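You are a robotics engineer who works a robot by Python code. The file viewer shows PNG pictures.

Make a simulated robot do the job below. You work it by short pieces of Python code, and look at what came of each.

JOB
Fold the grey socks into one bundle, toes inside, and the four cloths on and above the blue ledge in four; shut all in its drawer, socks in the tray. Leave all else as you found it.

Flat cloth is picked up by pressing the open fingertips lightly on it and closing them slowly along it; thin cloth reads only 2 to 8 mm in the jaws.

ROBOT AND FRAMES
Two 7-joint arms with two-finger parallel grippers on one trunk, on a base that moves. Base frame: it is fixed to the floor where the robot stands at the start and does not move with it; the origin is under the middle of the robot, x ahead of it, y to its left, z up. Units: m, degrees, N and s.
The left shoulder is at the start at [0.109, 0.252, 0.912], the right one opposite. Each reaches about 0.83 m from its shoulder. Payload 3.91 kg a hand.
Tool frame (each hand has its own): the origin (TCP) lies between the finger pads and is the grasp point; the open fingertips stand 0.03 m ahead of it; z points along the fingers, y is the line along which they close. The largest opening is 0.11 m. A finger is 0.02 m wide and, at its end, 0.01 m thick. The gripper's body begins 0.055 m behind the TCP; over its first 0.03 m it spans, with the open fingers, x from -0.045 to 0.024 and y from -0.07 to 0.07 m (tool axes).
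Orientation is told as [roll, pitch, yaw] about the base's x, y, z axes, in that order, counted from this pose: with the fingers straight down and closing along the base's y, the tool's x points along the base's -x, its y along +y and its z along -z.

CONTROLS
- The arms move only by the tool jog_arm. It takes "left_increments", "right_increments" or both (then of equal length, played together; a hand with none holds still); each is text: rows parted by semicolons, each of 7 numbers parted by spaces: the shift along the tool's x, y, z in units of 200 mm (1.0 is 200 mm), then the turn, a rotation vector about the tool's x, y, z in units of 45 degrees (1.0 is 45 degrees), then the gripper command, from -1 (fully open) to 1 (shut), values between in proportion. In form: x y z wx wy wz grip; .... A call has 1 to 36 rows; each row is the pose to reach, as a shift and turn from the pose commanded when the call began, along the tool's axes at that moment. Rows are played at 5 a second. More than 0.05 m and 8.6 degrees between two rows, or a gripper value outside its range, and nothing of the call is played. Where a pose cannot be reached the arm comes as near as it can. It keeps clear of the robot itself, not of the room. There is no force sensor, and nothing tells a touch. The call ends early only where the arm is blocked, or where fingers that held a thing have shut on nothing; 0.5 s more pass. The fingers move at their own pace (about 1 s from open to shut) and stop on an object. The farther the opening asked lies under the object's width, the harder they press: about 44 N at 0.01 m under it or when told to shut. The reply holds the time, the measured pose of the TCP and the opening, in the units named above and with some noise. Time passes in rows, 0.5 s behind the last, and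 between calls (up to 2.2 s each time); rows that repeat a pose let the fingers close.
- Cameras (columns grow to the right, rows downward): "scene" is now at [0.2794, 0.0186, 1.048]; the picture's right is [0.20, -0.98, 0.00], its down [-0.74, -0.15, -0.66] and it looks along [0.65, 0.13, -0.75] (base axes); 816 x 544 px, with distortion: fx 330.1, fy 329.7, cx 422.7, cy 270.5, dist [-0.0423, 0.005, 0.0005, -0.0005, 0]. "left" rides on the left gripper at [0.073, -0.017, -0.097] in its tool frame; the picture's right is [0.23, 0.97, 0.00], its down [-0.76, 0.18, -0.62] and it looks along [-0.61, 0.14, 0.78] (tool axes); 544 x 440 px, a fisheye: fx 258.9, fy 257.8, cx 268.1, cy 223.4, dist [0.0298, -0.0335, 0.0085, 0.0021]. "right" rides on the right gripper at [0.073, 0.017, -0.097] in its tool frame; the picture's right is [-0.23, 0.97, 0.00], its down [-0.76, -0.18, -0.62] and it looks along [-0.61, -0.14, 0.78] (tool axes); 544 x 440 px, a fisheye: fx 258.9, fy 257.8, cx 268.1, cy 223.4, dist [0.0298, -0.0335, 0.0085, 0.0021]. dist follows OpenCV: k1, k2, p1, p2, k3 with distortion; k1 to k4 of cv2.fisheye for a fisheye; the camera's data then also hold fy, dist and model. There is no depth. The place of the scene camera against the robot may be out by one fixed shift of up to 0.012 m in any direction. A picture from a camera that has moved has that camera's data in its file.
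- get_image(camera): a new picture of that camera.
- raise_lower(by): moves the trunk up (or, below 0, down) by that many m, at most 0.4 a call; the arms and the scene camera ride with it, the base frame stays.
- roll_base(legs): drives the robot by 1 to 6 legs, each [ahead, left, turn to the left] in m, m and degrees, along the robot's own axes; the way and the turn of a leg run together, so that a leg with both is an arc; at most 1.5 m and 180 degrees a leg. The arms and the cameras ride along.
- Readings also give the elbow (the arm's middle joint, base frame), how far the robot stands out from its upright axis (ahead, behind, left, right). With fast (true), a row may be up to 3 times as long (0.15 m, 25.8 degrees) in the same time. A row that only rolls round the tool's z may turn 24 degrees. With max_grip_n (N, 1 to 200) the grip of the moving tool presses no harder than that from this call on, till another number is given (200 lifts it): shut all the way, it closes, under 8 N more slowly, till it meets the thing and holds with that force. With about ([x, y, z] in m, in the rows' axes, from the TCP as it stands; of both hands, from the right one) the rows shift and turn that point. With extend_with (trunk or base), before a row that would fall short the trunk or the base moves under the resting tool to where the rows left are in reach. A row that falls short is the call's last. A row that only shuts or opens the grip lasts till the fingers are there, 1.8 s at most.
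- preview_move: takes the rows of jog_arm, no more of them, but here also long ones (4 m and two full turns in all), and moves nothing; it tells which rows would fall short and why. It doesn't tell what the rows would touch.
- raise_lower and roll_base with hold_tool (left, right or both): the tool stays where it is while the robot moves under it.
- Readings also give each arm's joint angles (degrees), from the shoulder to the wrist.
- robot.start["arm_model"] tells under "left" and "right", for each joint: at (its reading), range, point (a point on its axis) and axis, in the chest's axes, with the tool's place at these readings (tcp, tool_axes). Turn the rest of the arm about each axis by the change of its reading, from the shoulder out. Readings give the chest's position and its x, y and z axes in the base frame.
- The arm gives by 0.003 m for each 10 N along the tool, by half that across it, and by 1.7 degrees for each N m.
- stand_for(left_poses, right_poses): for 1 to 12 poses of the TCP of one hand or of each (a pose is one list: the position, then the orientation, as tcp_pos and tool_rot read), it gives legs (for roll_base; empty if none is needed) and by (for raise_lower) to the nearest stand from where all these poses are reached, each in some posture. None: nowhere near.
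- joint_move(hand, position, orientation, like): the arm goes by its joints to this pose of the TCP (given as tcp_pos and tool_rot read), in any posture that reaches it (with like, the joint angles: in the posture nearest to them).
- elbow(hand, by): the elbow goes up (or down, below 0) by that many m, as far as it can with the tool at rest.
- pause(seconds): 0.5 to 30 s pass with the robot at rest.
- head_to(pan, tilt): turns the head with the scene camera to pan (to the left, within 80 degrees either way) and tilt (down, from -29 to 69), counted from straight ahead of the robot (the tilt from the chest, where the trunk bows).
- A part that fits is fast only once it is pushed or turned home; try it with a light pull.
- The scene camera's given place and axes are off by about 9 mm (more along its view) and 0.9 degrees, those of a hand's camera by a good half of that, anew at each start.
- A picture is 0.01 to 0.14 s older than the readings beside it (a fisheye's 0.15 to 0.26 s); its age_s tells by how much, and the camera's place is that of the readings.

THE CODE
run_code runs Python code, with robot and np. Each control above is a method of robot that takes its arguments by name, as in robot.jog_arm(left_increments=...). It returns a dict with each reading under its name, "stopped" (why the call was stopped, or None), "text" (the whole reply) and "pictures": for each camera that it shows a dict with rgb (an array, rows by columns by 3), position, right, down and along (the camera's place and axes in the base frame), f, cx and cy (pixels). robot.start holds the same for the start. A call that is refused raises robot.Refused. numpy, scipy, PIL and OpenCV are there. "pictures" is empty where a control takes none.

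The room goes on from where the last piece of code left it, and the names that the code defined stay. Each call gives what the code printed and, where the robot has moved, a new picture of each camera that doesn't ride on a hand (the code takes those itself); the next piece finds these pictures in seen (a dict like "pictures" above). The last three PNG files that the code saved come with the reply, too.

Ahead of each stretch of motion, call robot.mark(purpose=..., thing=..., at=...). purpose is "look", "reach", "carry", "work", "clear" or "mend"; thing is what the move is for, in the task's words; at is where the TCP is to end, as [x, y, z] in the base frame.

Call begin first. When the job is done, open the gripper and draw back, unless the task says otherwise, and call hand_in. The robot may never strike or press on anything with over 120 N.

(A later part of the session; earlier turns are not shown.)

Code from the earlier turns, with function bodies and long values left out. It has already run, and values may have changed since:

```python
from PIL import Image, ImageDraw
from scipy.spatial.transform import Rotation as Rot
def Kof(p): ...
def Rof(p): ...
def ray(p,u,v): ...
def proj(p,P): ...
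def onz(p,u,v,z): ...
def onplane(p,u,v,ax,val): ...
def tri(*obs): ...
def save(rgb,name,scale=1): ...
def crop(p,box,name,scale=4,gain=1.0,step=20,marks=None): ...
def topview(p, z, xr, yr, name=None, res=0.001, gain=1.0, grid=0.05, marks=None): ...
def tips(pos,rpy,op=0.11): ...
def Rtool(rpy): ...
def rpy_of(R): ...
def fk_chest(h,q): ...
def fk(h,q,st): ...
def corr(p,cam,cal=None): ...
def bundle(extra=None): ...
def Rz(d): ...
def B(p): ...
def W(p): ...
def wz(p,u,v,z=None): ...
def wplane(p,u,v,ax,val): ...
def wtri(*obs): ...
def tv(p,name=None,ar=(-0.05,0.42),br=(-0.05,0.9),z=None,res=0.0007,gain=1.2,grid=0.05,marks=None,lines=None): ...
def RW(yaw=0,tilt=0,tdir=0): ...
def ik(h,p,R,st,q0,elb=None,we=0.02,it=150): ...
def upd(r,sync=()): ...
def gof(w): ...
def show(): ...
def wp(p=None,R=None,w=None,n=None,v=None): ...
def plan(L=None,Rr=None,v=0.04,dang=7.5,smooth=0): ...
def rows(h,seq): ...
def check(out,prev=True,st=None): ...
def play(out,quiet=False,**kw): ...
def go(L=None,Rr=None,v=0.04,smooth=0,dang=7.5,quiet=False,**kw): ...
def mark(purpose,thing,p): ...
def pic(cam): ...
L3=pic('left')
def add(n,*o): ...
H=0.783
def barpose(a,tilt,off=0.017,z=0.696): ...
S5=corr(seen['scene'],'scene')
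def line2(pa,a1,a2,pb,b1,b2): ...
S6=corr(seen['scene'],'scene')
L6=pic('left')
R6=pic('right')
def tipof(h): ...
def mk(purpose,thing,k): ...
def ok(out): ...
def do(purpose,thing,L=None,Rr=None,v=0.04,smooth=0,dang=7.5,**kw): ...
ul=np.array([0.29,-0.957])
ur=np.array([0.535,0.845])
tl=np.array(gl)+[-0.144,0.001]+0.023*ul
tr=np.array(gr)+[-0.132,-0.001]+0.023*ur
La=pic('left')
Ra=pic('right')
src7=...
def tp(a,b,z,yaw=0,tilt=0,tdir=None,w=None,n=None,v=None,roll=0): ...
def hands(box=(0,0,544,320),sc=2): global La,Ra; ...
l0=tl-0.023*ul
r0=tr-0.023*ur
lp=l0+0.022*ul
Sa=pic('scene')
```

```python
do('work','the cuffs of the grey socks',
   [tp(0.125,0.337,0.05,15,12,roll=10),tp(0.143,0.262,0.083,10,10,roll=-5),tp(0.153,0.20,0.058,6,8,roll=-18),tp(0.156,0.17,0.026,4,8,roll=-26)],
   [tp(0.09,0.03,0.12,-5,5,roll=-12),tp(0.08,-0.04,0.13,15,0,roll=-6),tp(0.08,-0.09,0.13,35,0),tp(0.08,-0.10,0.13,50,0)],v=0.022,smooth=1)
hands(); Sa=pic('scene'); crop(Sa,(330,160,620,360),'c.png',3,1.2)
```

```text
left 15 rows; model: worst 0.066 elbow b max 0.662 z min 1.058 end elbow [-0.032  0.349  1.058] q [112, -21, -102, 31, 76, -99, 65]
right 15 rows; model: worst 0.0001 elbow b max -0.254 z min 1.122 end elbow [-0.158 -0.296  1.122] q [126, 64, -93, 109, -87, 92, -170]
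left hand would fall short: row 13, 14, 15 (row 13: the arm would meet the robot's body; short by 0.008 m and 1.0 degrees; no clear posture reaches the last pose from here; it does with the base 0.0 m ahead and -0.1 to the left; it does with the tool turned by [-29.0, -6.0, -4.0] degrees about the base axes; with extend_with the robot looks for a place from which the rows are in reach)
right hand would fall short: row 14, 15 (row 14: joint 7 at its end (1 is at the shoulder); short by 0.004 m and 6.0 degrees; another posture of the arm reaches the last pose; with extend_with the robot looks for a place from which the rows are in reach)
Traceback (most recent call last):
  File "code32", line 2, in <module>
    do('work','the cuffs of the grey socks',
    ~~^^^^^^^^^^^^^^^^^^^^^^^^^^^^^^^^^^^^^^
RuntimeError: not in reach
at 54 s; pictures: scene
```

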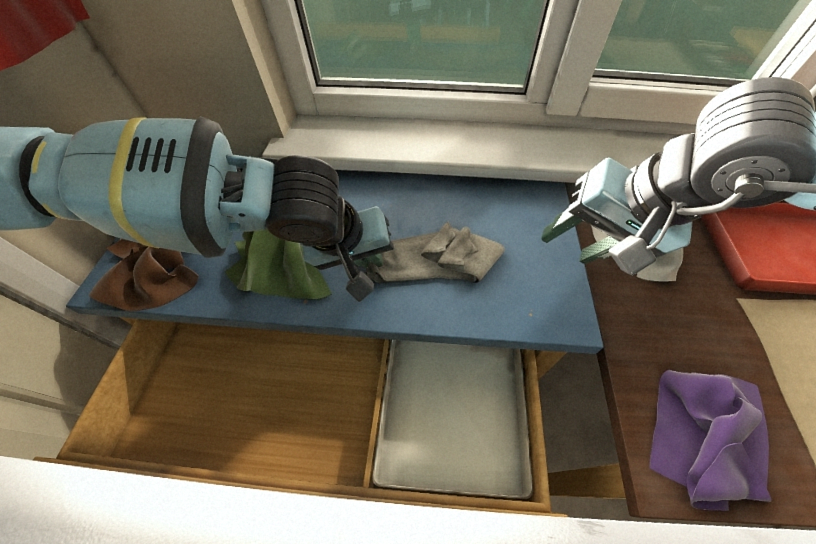

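```python
do('work','the cuffs of the grey socks',
   [tp(0.125,0.337,0.05,15,15,roll=12),tp(0.143,0.262,0.083,10,16,roll=6),tp(0.153,0.20,0.058,6,18,roll=2),tp(0.156,0.17,0.026,4,18,roll=0)],
   [tp(0.10,0.05,0.115,-30,5,roll=-15),tp(0.10,0.01,0.12,-45,0,roll=-10),tp(0.10,-0.03,0.12,-60,0),tp(0.10,-0.04,0.12,-70,0)],v=0.022,smooth=1)
hands(); Sa=pic('scene'); crop(Sa,(330,160,620,360),'c.png',3,1.2)
```

```text
left 14 rows; model: worst 0.0 elbow b max 0.665 z min 1.098 end elbow [0.002 0.45  1.103] q [120, -3, -107, 77, 76, -73, 88]
right 14 rows; model: worst 0.0 elbow b max -0.249 z min 1.152 end elbow [-0.114 -0.258  1.167] q [138, 53, -111, 107, -81, 81, -59]
left tcp [0.1469 0.1695 0.8404] err [0.0001 0.0002 0.0004] z-axis [ 0.31  0.02 -0.95] open 0.0066 elbow [0.002 0.452 1.101] q [120, -3, -106, 77, 75, -73, 88]
right tcp [ 0.1001 -0.0399  0.933 ] err [0.0001 0.0001 0.    ] z-axis [ 0.  0. -1.] open 0.0505 elbow [-0.113 -0.257  1.169] q [139, 53, -112, 107, -81, 80, -59]
t 57.1 chest [-0.346  0.243  1.115] stopped None
tips {'left': array([0.1562, 0.1701, 0.0264]), 'right': array([ 0.1001, -0.0399,  0.12  ])}
at 57 s; pictures: scene, a.png, b.png, c.png
```

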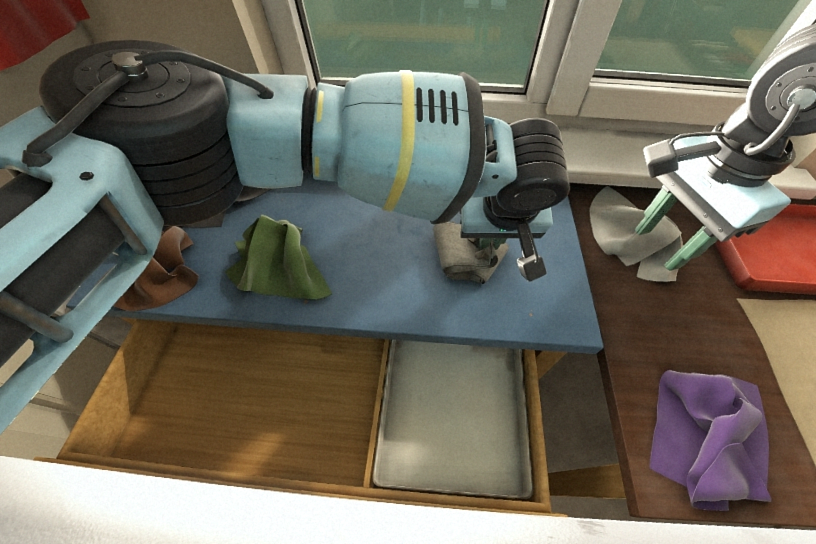

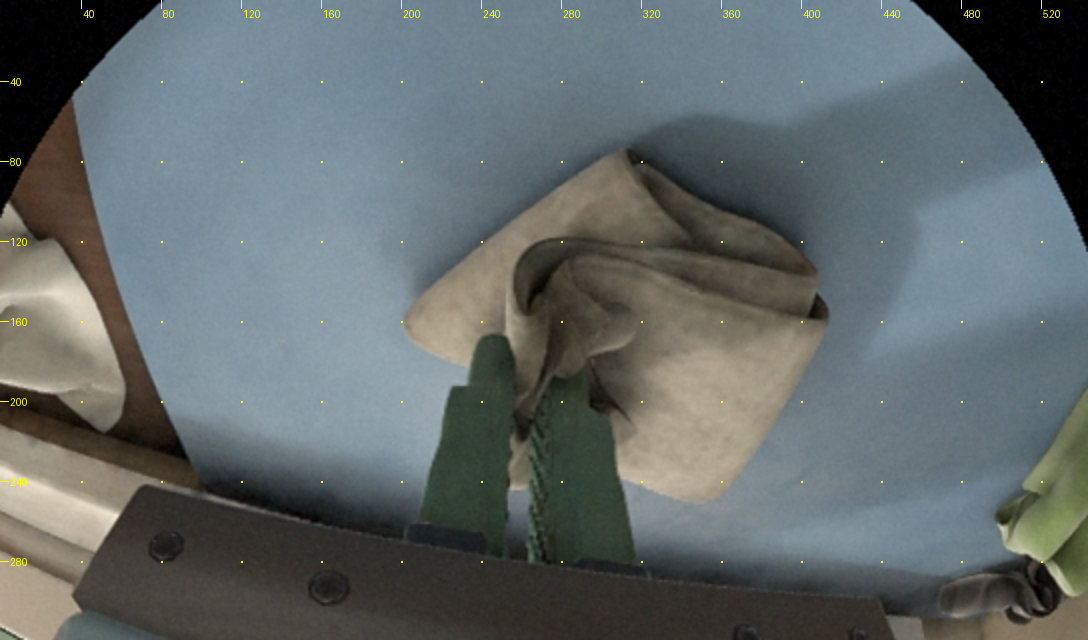

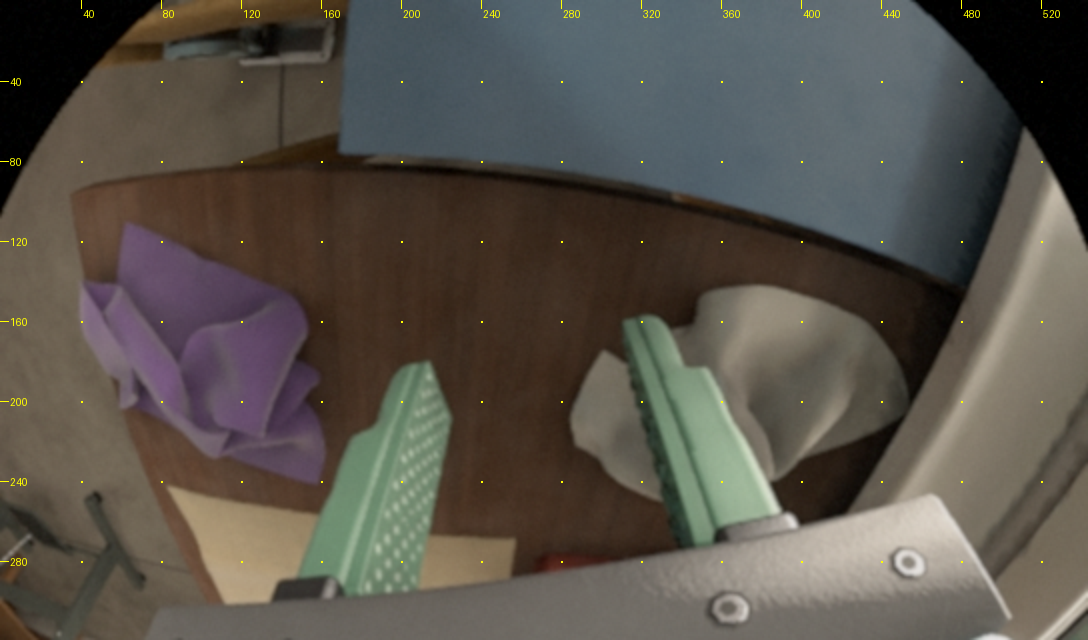

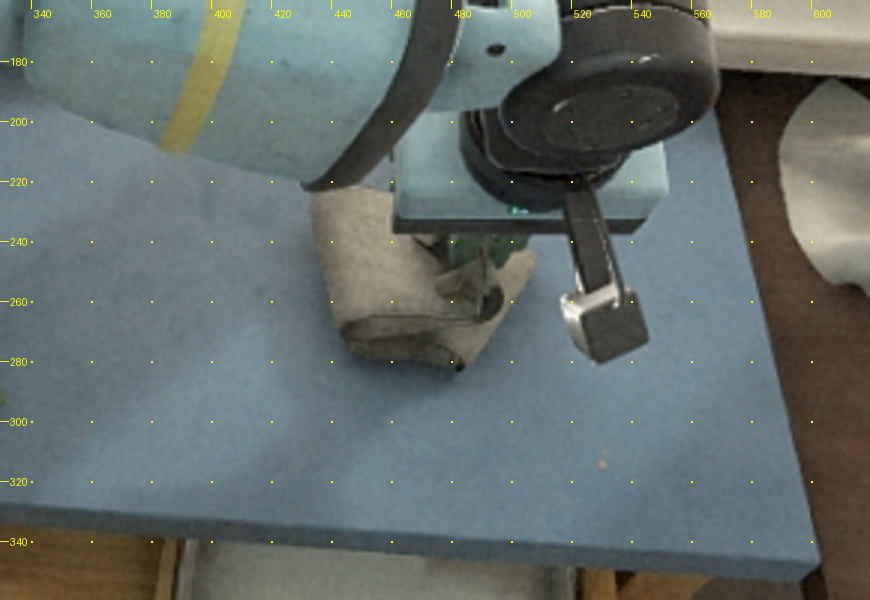

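```python
do('clear','the bundle of grey socks',
   [tp(0.157,0.157,0.022,4,18,w=0.03,n=3),tp(0.158,0.138,0.026,4,18,n=2),tp(0.15,0.14,0.075,4,18,n=2),tp(0.11,0.36,0.13,0,12,w=0.05)],None,v=0.04,smooth=1)
hands(); Sa=pic('scene'); tv(Sa,'c.png',ar=(0.04,0.26),br=(0.06,0.36),res=0.0003,z=H+0.012,grid=0.02)
```

```text
left 13 rows; model: worst 0.0 elbow b max 0.649 z min 1.095 end elbow [-0.038  0.649  1.162] q [131, 33, -100, 110, 87, -80, 78]
left tcp [0.1037 0.3606 0.945 ] err [-0.0001  0.0006  0.001 ] z-axis [ 0.21 -0.   -0.98] open 0.0498 elbow [-0.038  0.649  1.167] q [132, 32, -101, 110, 87, -80, 78]
right tcp [ 0.1001 -0.04    0.933 ] err [ 0.0001 -0.      0.    ] z-axis [ 0.  0. -1.] open 0.0505 elbow [-0.115 -0.257  1.169] q [139, 53, -112, 107, -81, 80, -59]
t 60.2 chest [-0.346  0.243  1.116] stopped None
tips {'left': array([0.1099, 0.3605, 0.131 ])}
at 60 s; pictures: scene, a.png, b.png, c.png
```

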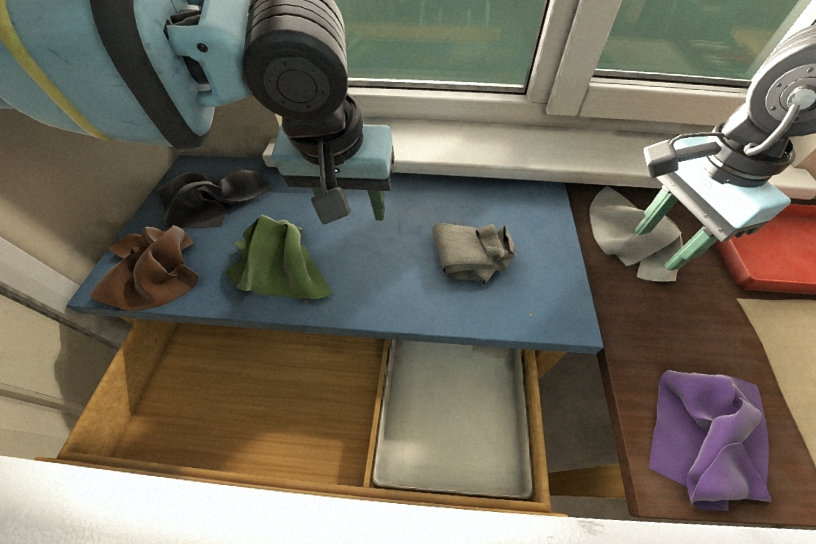

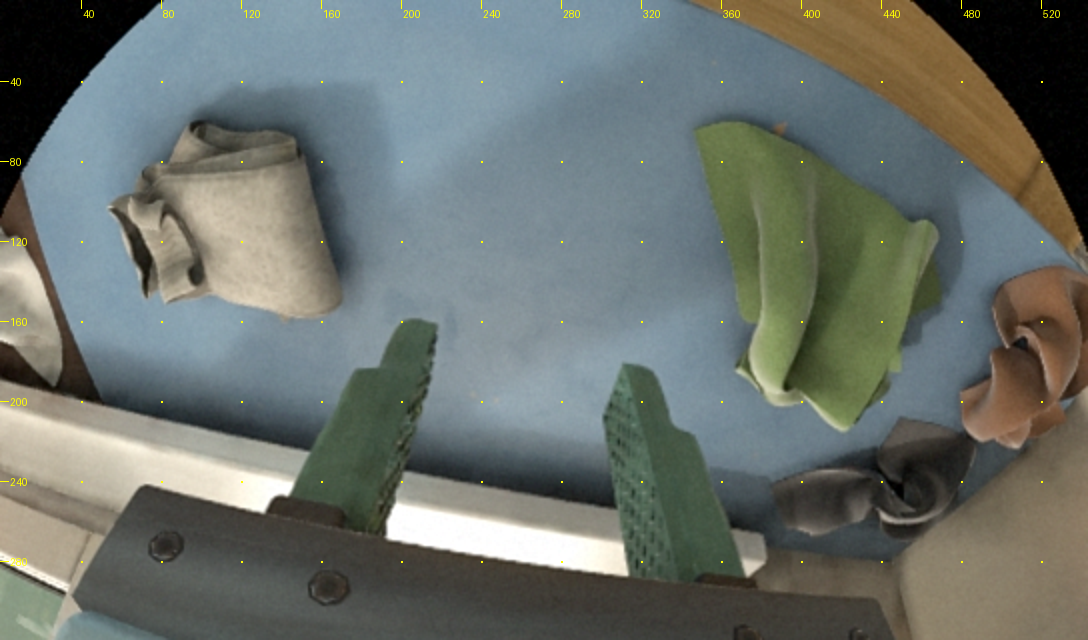

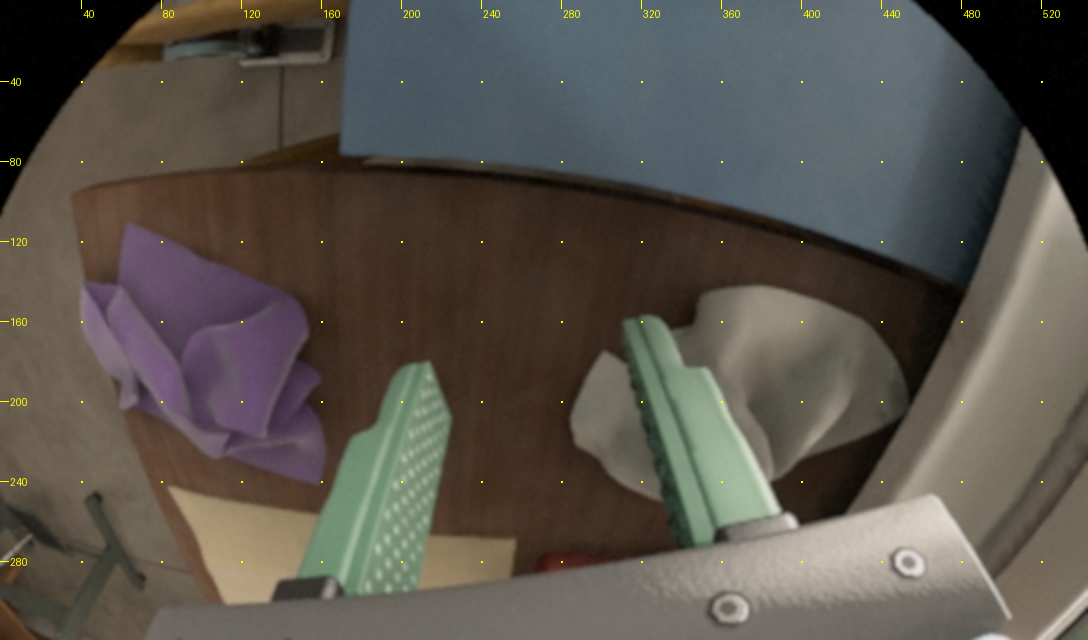

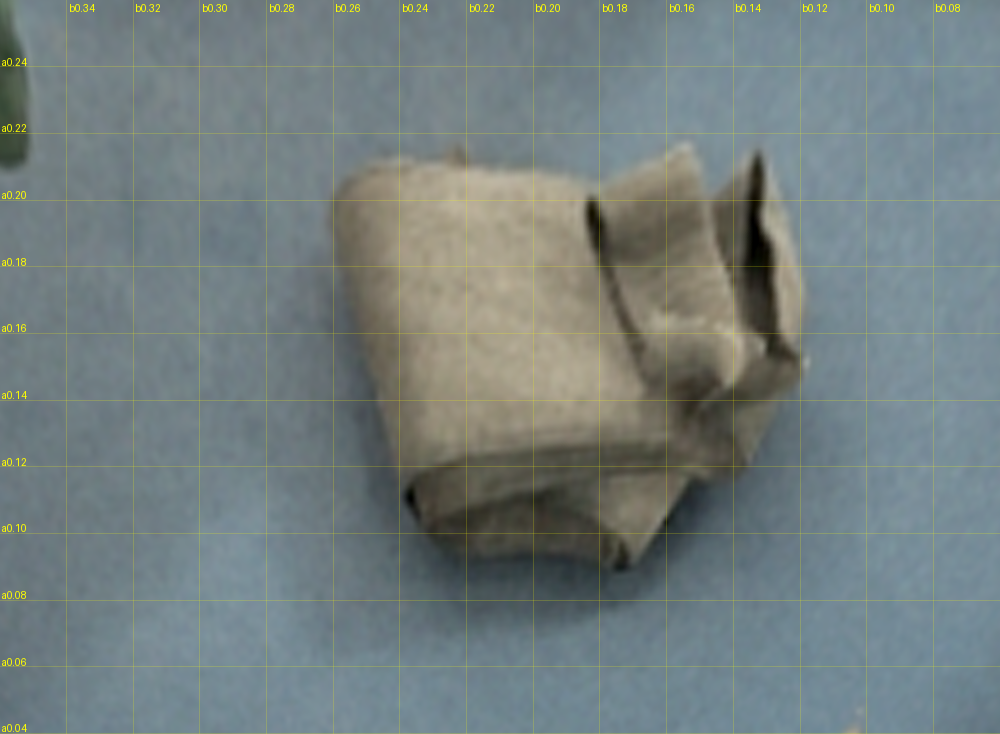

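```python
do('reach','the bundle of grey socks',None,[tp(0.135,0.13,0.095,-85,0,w=0.11),tp(0.149,0.198,0.05,-90,0)],v=0.04,smooth=1)
La=pic('left'); Ra=pic('right')
mk_=[B([0.149+s*0.055,0.198+t*0.01,H]) for s in(-1,1) for t in(-1,1)]
crop(Ra,(80,20,480,300),'a.png',3,1.2,marks=mk_); crop(La,(20,20,220,200),'b.png',5,1.2,marks=mk_)
```

```text
right 8 rows; model: worst 0.0 elbow b max -0.058 z min 1.14 end elbow [ 0.    -0.058  1.14 ] q [127, 13, -111, 82, -79, 73, -24]
left tcp [0.1038 0.36   0.9446] err [ 0.     -0.      0.0006] z-axis [ 0.21  0.   -0.98] open 0.0498 elbow [-0.039  0.648  1.167] q [132, 32, -101, 110, 87, -80, 78]
right tcp [0.1485 0.1986 0.8635] err [-0.0005  0.0006  0.0005] z-axis [ 0. -0. -1.] open 0.1096 elbow [ 0.    -0.058  1.14 ] q [127, 13, -110, 82, -80, 73, -24]
t 62.3 chest [-0.346  0.243  1.116] stopped None
tips {'right': array([0.1485, 0.1985, 0.0505])}
at 62 s; pictures: scene, a.png, b.png
```

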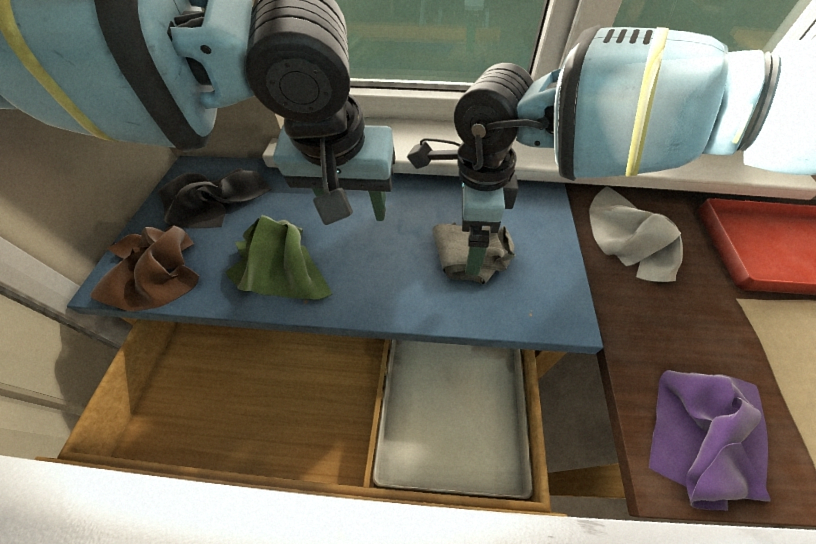

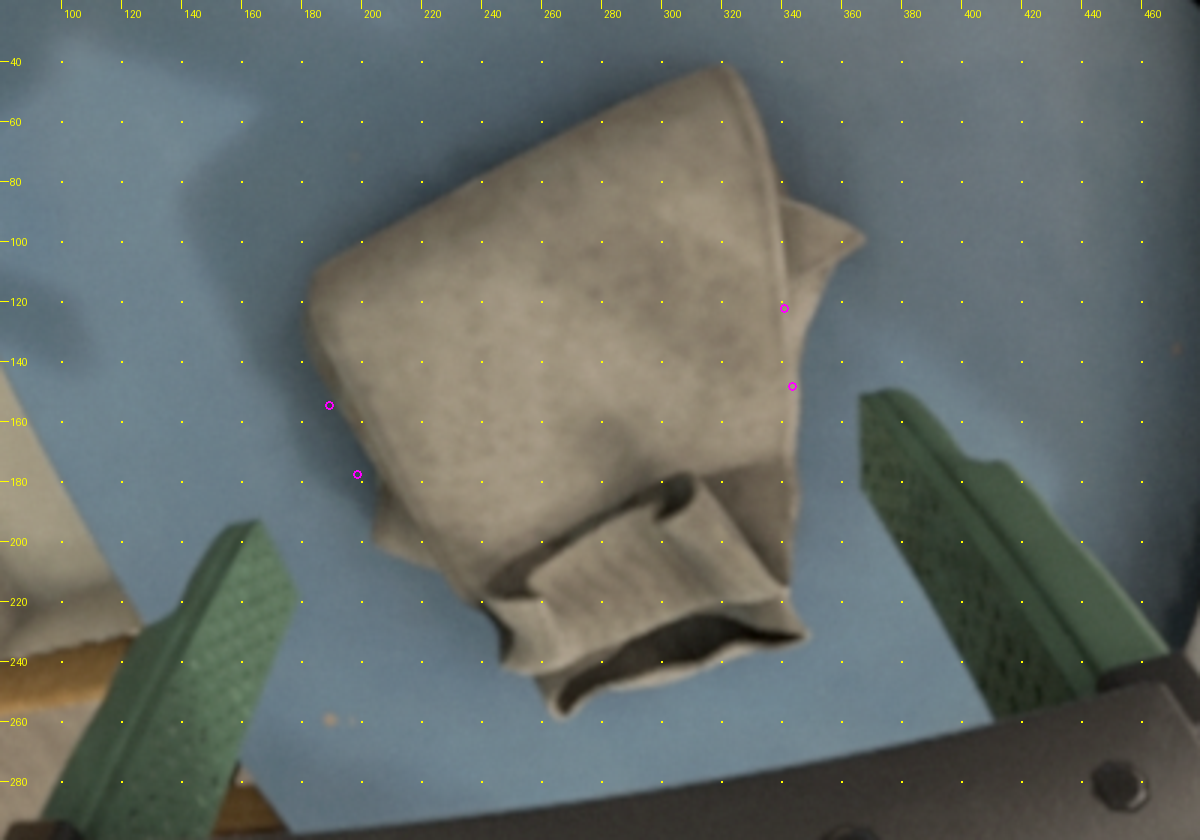

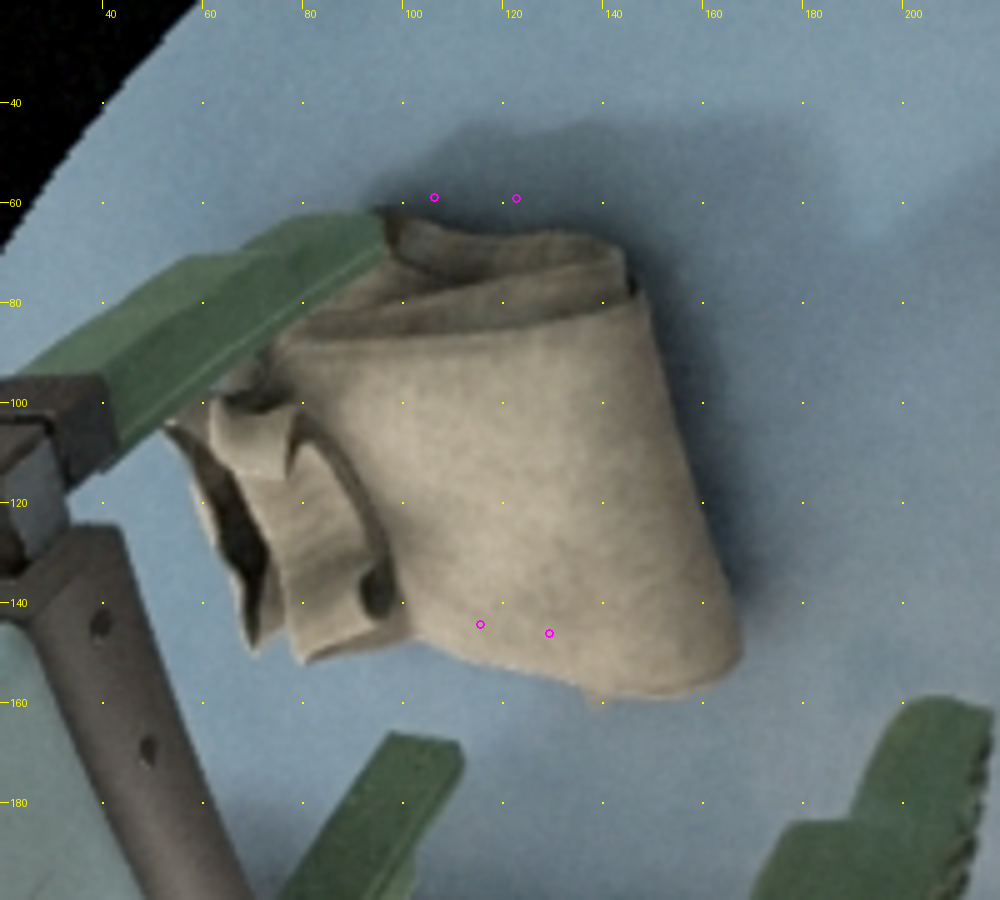

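```python
do('reach','the bundle of grey socks',None,[tp(0.154,0.204,0.035,-90,0),tp(0.154,0.204,0.004,-90,0,v=0.012),tp(0.152,0.204,0.0035,-90,0,w=0.045,n=5),wp(n=1)],max_grip_n=10)
do('carry','the bundle of grey socks',None,[tp(0.15,0.204,0.035,-90,0,v=0.012)])
La=pic('left'); Ra=pic('right'); Sa=pic('scene')
crop(Ra,(80,20,480,300),'a.png',3,1.2); crop(La,(20,20,220,200),'b.png',5,1.2); crop(Sa,(400,170,560,310),'c.png',6,1.2)
```

```text
right 10 rows; model: worst 0.0 elbow b max -0.044 z min 1.112 end elbow [ 0.003 -0.045  1.112] q [122, 11, -113, 78, -82, 69, -25]
left tcp [0.1037 0.3599 0.9447] err [-0.0001 -0.0001  0.0007] z-axis [ 0.21  0.   -0.98] open 0.0498 elbow [-0.039  0.649  1.167] q [132, 32, -101, 110, 87, -80, 78]
right tcp [0.1517 0.2043 0.8173] err [-0.0003  0.0003  0.0008] z-axis [ 0.01  0.   -1.  ] open 0.0439 elbow [ 0.004 -0.047  1.111] q [122, 11, -112, 78, -83, 69, -25]
t 69.2 chest [-0.346  0.243  1.116] stopped None
tips {'right': array([0.1519, 0.2044, 0.0043])}
right 3 rows; model: worst 0.0 elbow b max -0.048 z min 1.116 end elbow [ 0.002 -0.051  1.128] q [125, 12, -111, 80, -81, 72, -24]
left tcp [0.1038 0.36   0.9447] err [ 0.     -0.      0.0007] z-axis [ 0.21  0.   -0.98] open 0.0498 elbow [-0.039  0.649  1.167] q [132, 32, -101, 110, 87, -80, 78]
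right tcp [0.15   0.2036 0.8482] err [ 0.     -0.0004  0.0002] z-axis [ 0.  0. -1.] open 0.0436 elbow [ 0.002 -0.053  1.128] q [125, 12, -110, 80, -81, 72, -24]
t 70.2 chest [-0.346  0.243  1.116] stopped None
tips {'right': array([0.1501, 0.2037, 0.0352])}
at 71 s; pictures: scene, a.png, b.png, c.png
```

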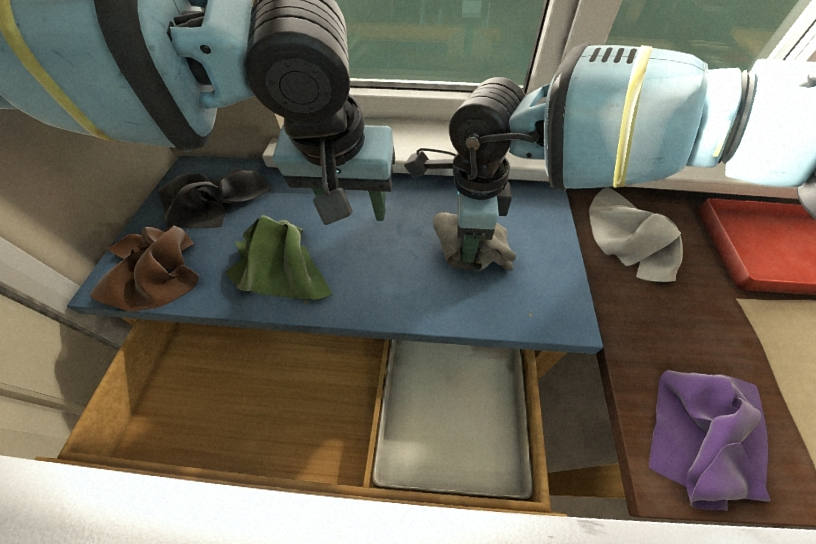

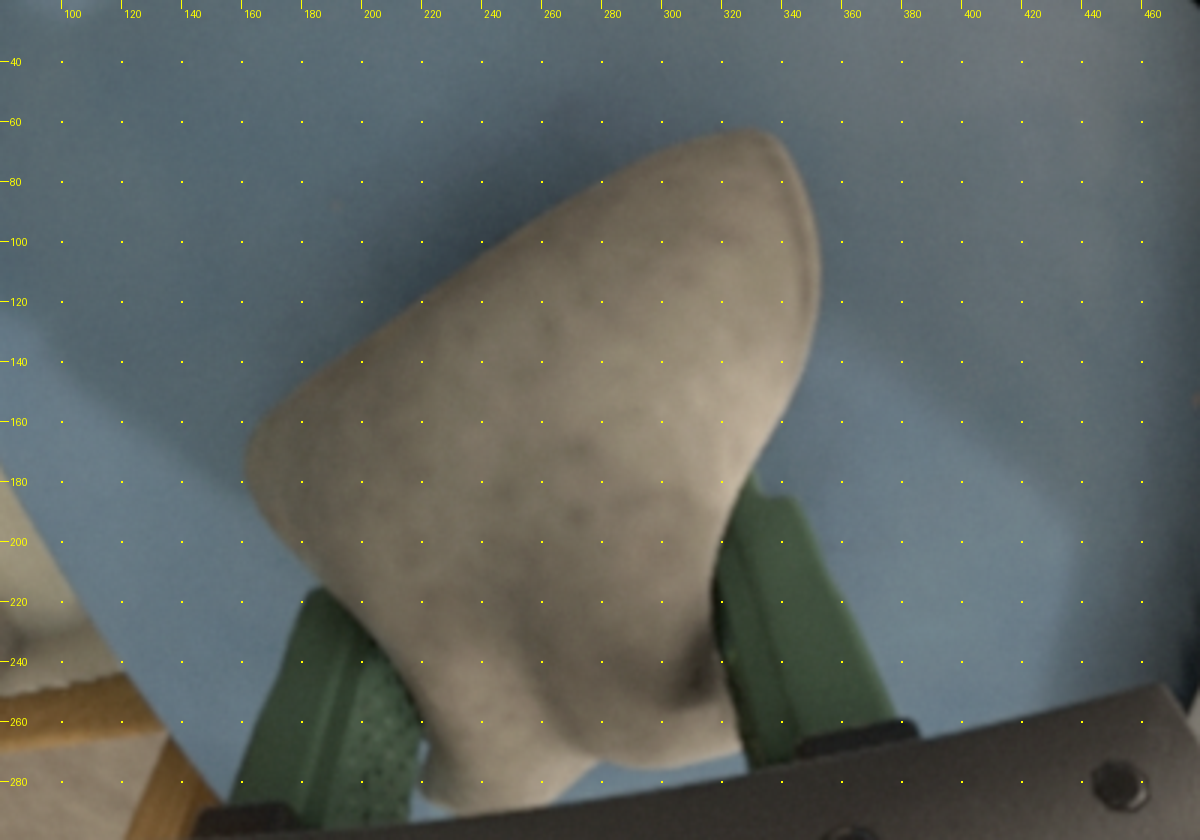

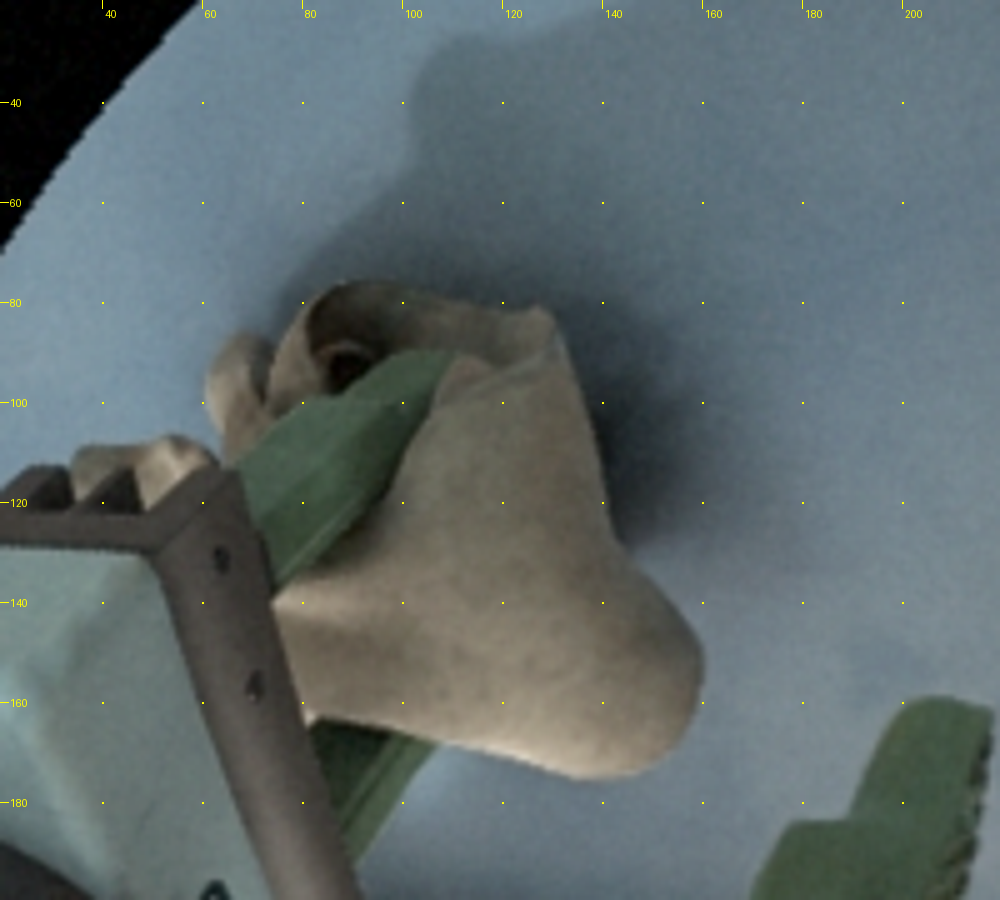

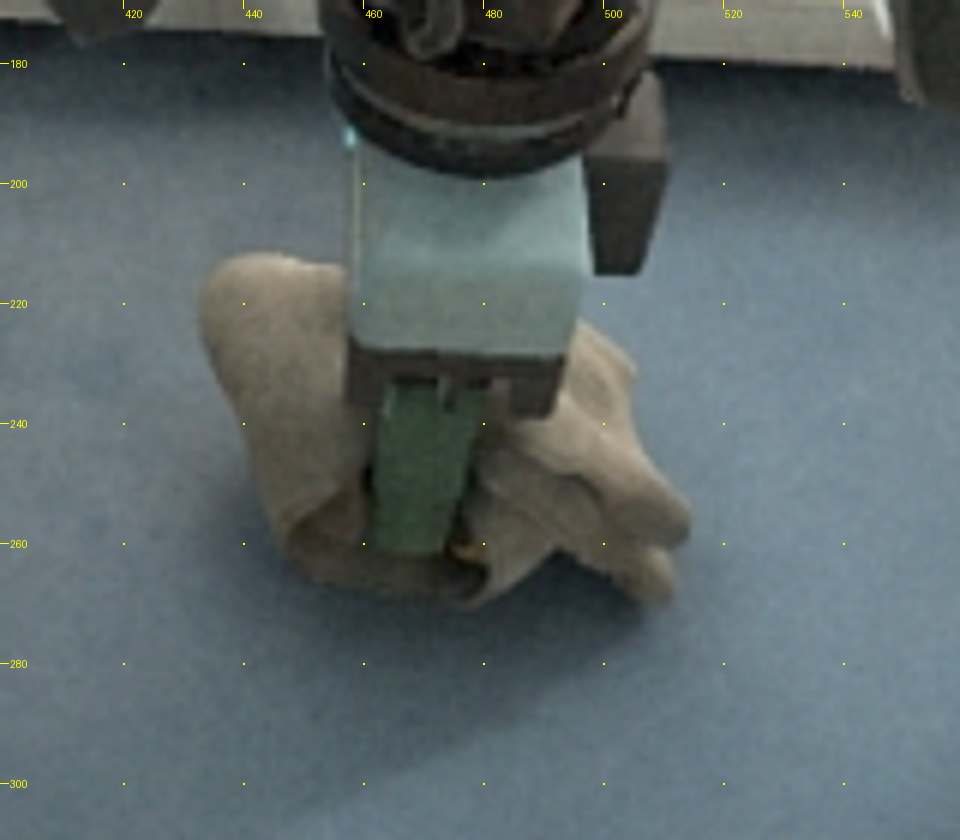

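```python
print('floor edge',line2(S6,(174,326),(116,455),L6,(451,22),(456,53)))
print('floor edge',line2(S6,(174,326),(116,455),S5,(247,274),(213,326)))
do('carry','the bundle of grey socks',None,[tp(0.12,0.205,0.045,-90,0),tp(-0.07,0.21,0.045,-90,0),tp(-0.10,0.212,0.0,-90,0),tp(-0.10,0.212,-0.098,-90,0,v=0.025)],v=0.03,smooth=2)
La=pic('left'); Ra=pic('right'); Sa=pic('scene')
crop(Ra,(0,0,544,320),'a.png',2,1.2,step=40); crop(Sa,(340,320,580,520),'c.png',4,1.2)
```

```text
floor edge [array([0.0191, 0.7221, 0.6898]), array([-0.1923,  0.8131,  0.5677])]
floor edge [array([-0.0215,  0.6308,  0.7963]), array([-0.1929,  1.1085,  0.215 ])]
right 15 rows; model: worst 0.0 elbow b max -0.031 z min 1.065 end elbow [ 0.002 -0.031  1.065] q [115, 8, -126, 119, -114, 61, 29]
left tcp [0.1039 0.3597 0.9442] err [ 0.0001 -0.0003  0.0002] z-axis [ 0.21  0.   -0.98] open 0.0498 elbow [-0.038  0.649  1.166] q [132, 32, -101, 110, 87, -80, 78]
right tcp [-0.1    0.212  0.715] err [0. 0. 0.] z-axis [ 0.  0. -1.] open 0.0436 elbow [ 0.004 -0.028  1.069] q [116, 8, -127, 119, -114, 60, 29]
t 74.3 chest [-0.346  0.243  1.115] stopped None
tips {'right': array([-0.0999,  0.212 , -0.098 ])}
at 75 s; pictures: scene, a.png, c.png
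```

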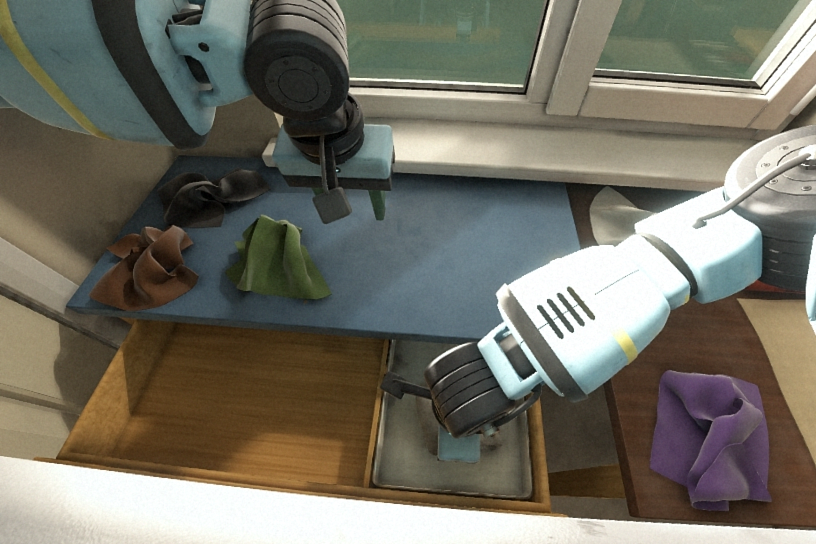

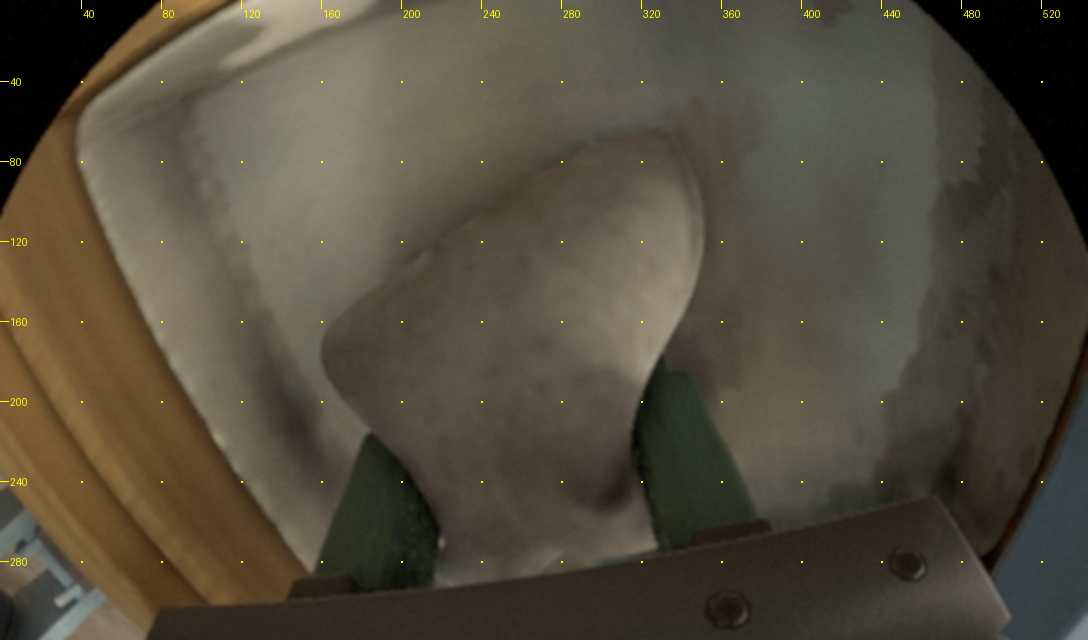

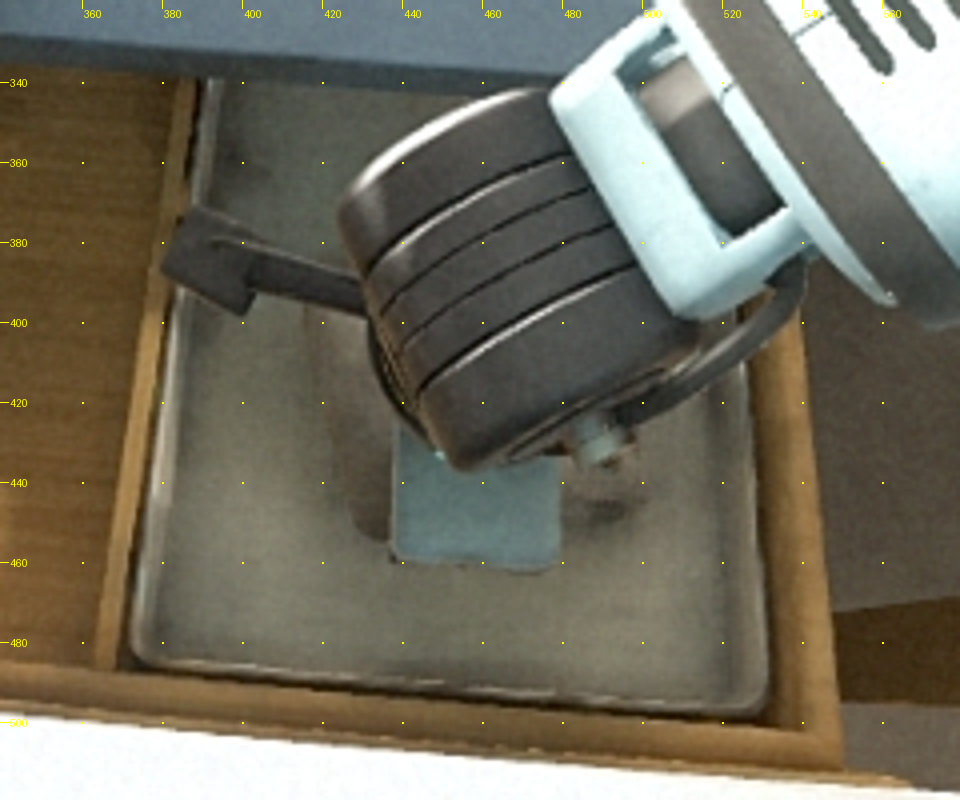

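```python
do('carry','the bundle of grey socks',None,[tp(-0.10,0.212,-0.116,-90,0,v=0.006)])
Ra=pic('right'); crop(Ra,(0,0,544,320),'a.png',2,1.4,step=40)
if tipof('right')[2]<-0.112:
    do('clear','the bundle of grey socks',None,[tp(-0.10,0.212,-0.1155,-90,0,w=0.108,n=5),tp(-0.10,0.212,-0.04,-90,0,v=0.02)])
    Rb=pic('right'); crop(Rb,(0,0,544,320),'b.png',2,1.4,step=40)
```

```text
right 3 rows; model: worst 0.0 elbow b max -0.025 z min 1.056 end elbow [ 0.002 -0.025  1.056] q [114, 7, -128, 117, -115, 59, 29]
left tcp [0.1039 0.3599 0.9446] err [ 0.0001 -0.0001  0.0006] z-axis [ 0.21  0.   -0.98] open 0.0498 elbow [-0.038  0.649  1.166] q [132, 32, -101, 110, 87, -80, 78]
right tcp [-0.0997  0.2123  0.6972] err [0.0003 0.0003 0.0002] z-axis [-0.  0. -1.] open 0.0436 elbow [ 0.002 -0.026  1.055] q [114, 7, -128, 117, -116, 59, 29]
t 75.5 chest [-0.346  0.243  1.115] stopped None
tips {'right': array([-0.0997,  0.2123, -0.1158])}
right 9 rows; model: worst 0.0 elbow b max -0.026 z min 1.055 end elbow [ 0.005 -0.038  1.11 ] q [123, 9, -122, 125, -106, 63, 29]
left tcp [0.1039 0.3599 0.9445] err [ 0.0001 -0.0001  0.0005] z-axis [ 0.21  0.   -0.98] open 0.0498 elbow [-0.038  0.649  1.166] q [132, 32, -101, 110, 87, -80, 78]
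right tcp [-0.0999  0.2117  0.773 ] err [ 0.0001 -0.0003  0.    ] z-axis [ 0.  0. -1.] open 0.1076 elbow [ 0.004 -0.039  1.109] q [123, 10, -122, 125, -106, 63, 29]
t 83.4 chest [-0.346  0.243  1.115] stopped None
tips {'right': array([-0.0999,  0.2117, -0.04  ])}
at 83 s; pictures: scene, a.png, b.png
```

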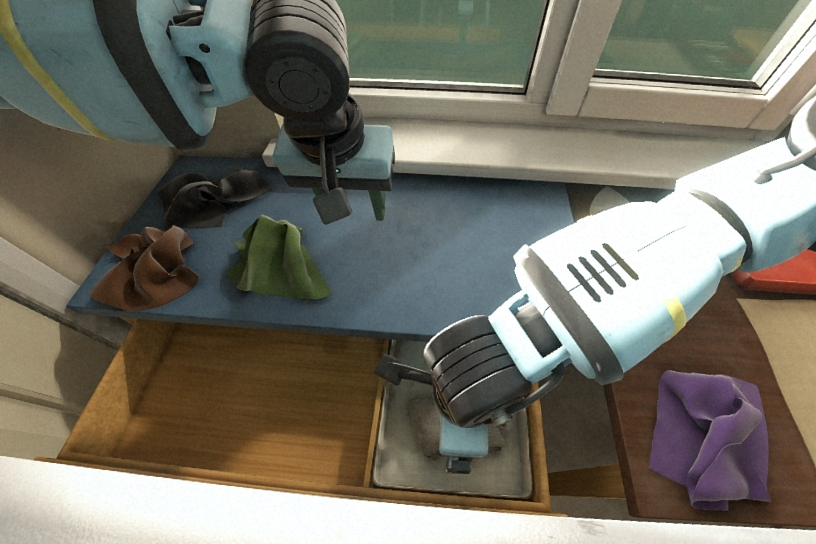

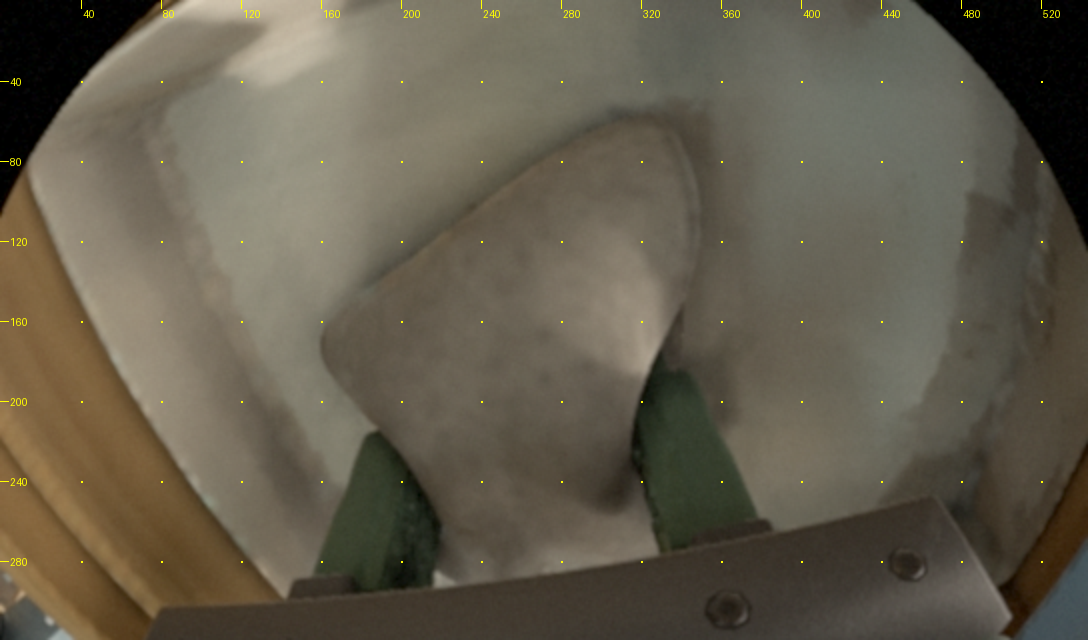

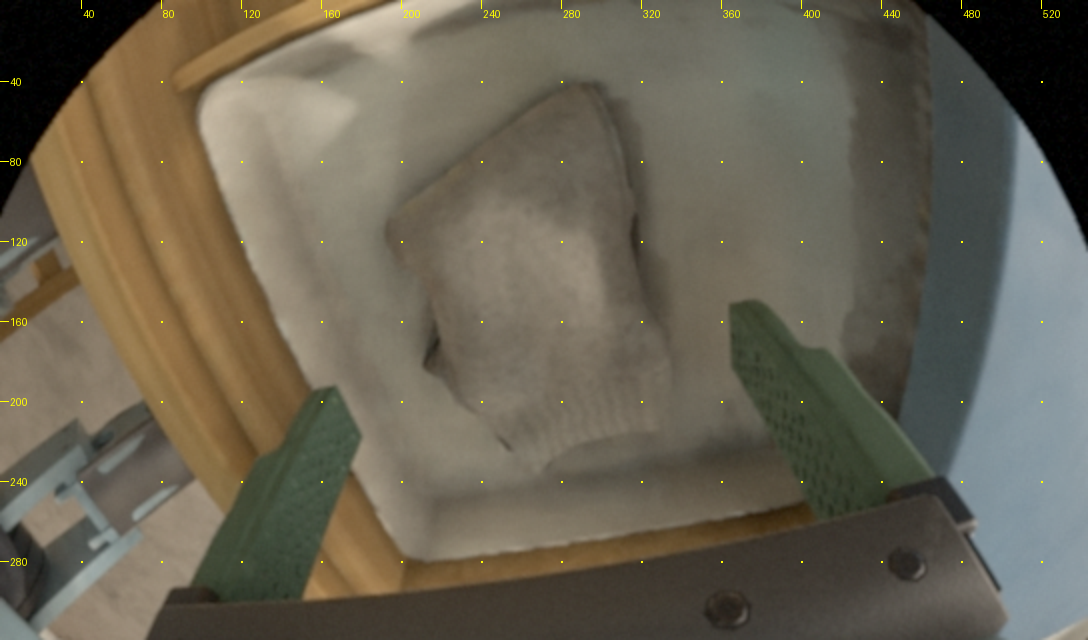

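```python
Sa=pic('scene'); La=pic('left')
def montage(items,name,h=480):
    ims=[]
    for p,box,g in items:
        sc=max(1,int(round(h/(box[3]-box[1])))); ims.append(crop(p,box,'tmp.png',sc,g))
    Wd=sum(i.width for i in ims); Hh=max(i.height for i in ims); M=Image.new('RGB',(Wd,Hh)); x=0
    for i in ims: M.paste(i,(x,0)); x+=i.width
    M.save(name)
    import os; os.remove('tmp.png')
montage([(L6,(245,100,440,250),1.4),(La,(335,50,485,225),1.4)],'a.png',700)
montage([(L3,(340,135,510,270),1.4),(Sa,(215,205,340,310),1.4)],'b.png',700)
montage([(R6,(440,0,544,150),1.4),(S5,(285,185,385,270),1.4)],'c.png',700)
Lg=La; Sg=Sa
```

```text
at 83 s; pictures: a.png, b.png, c.png
```

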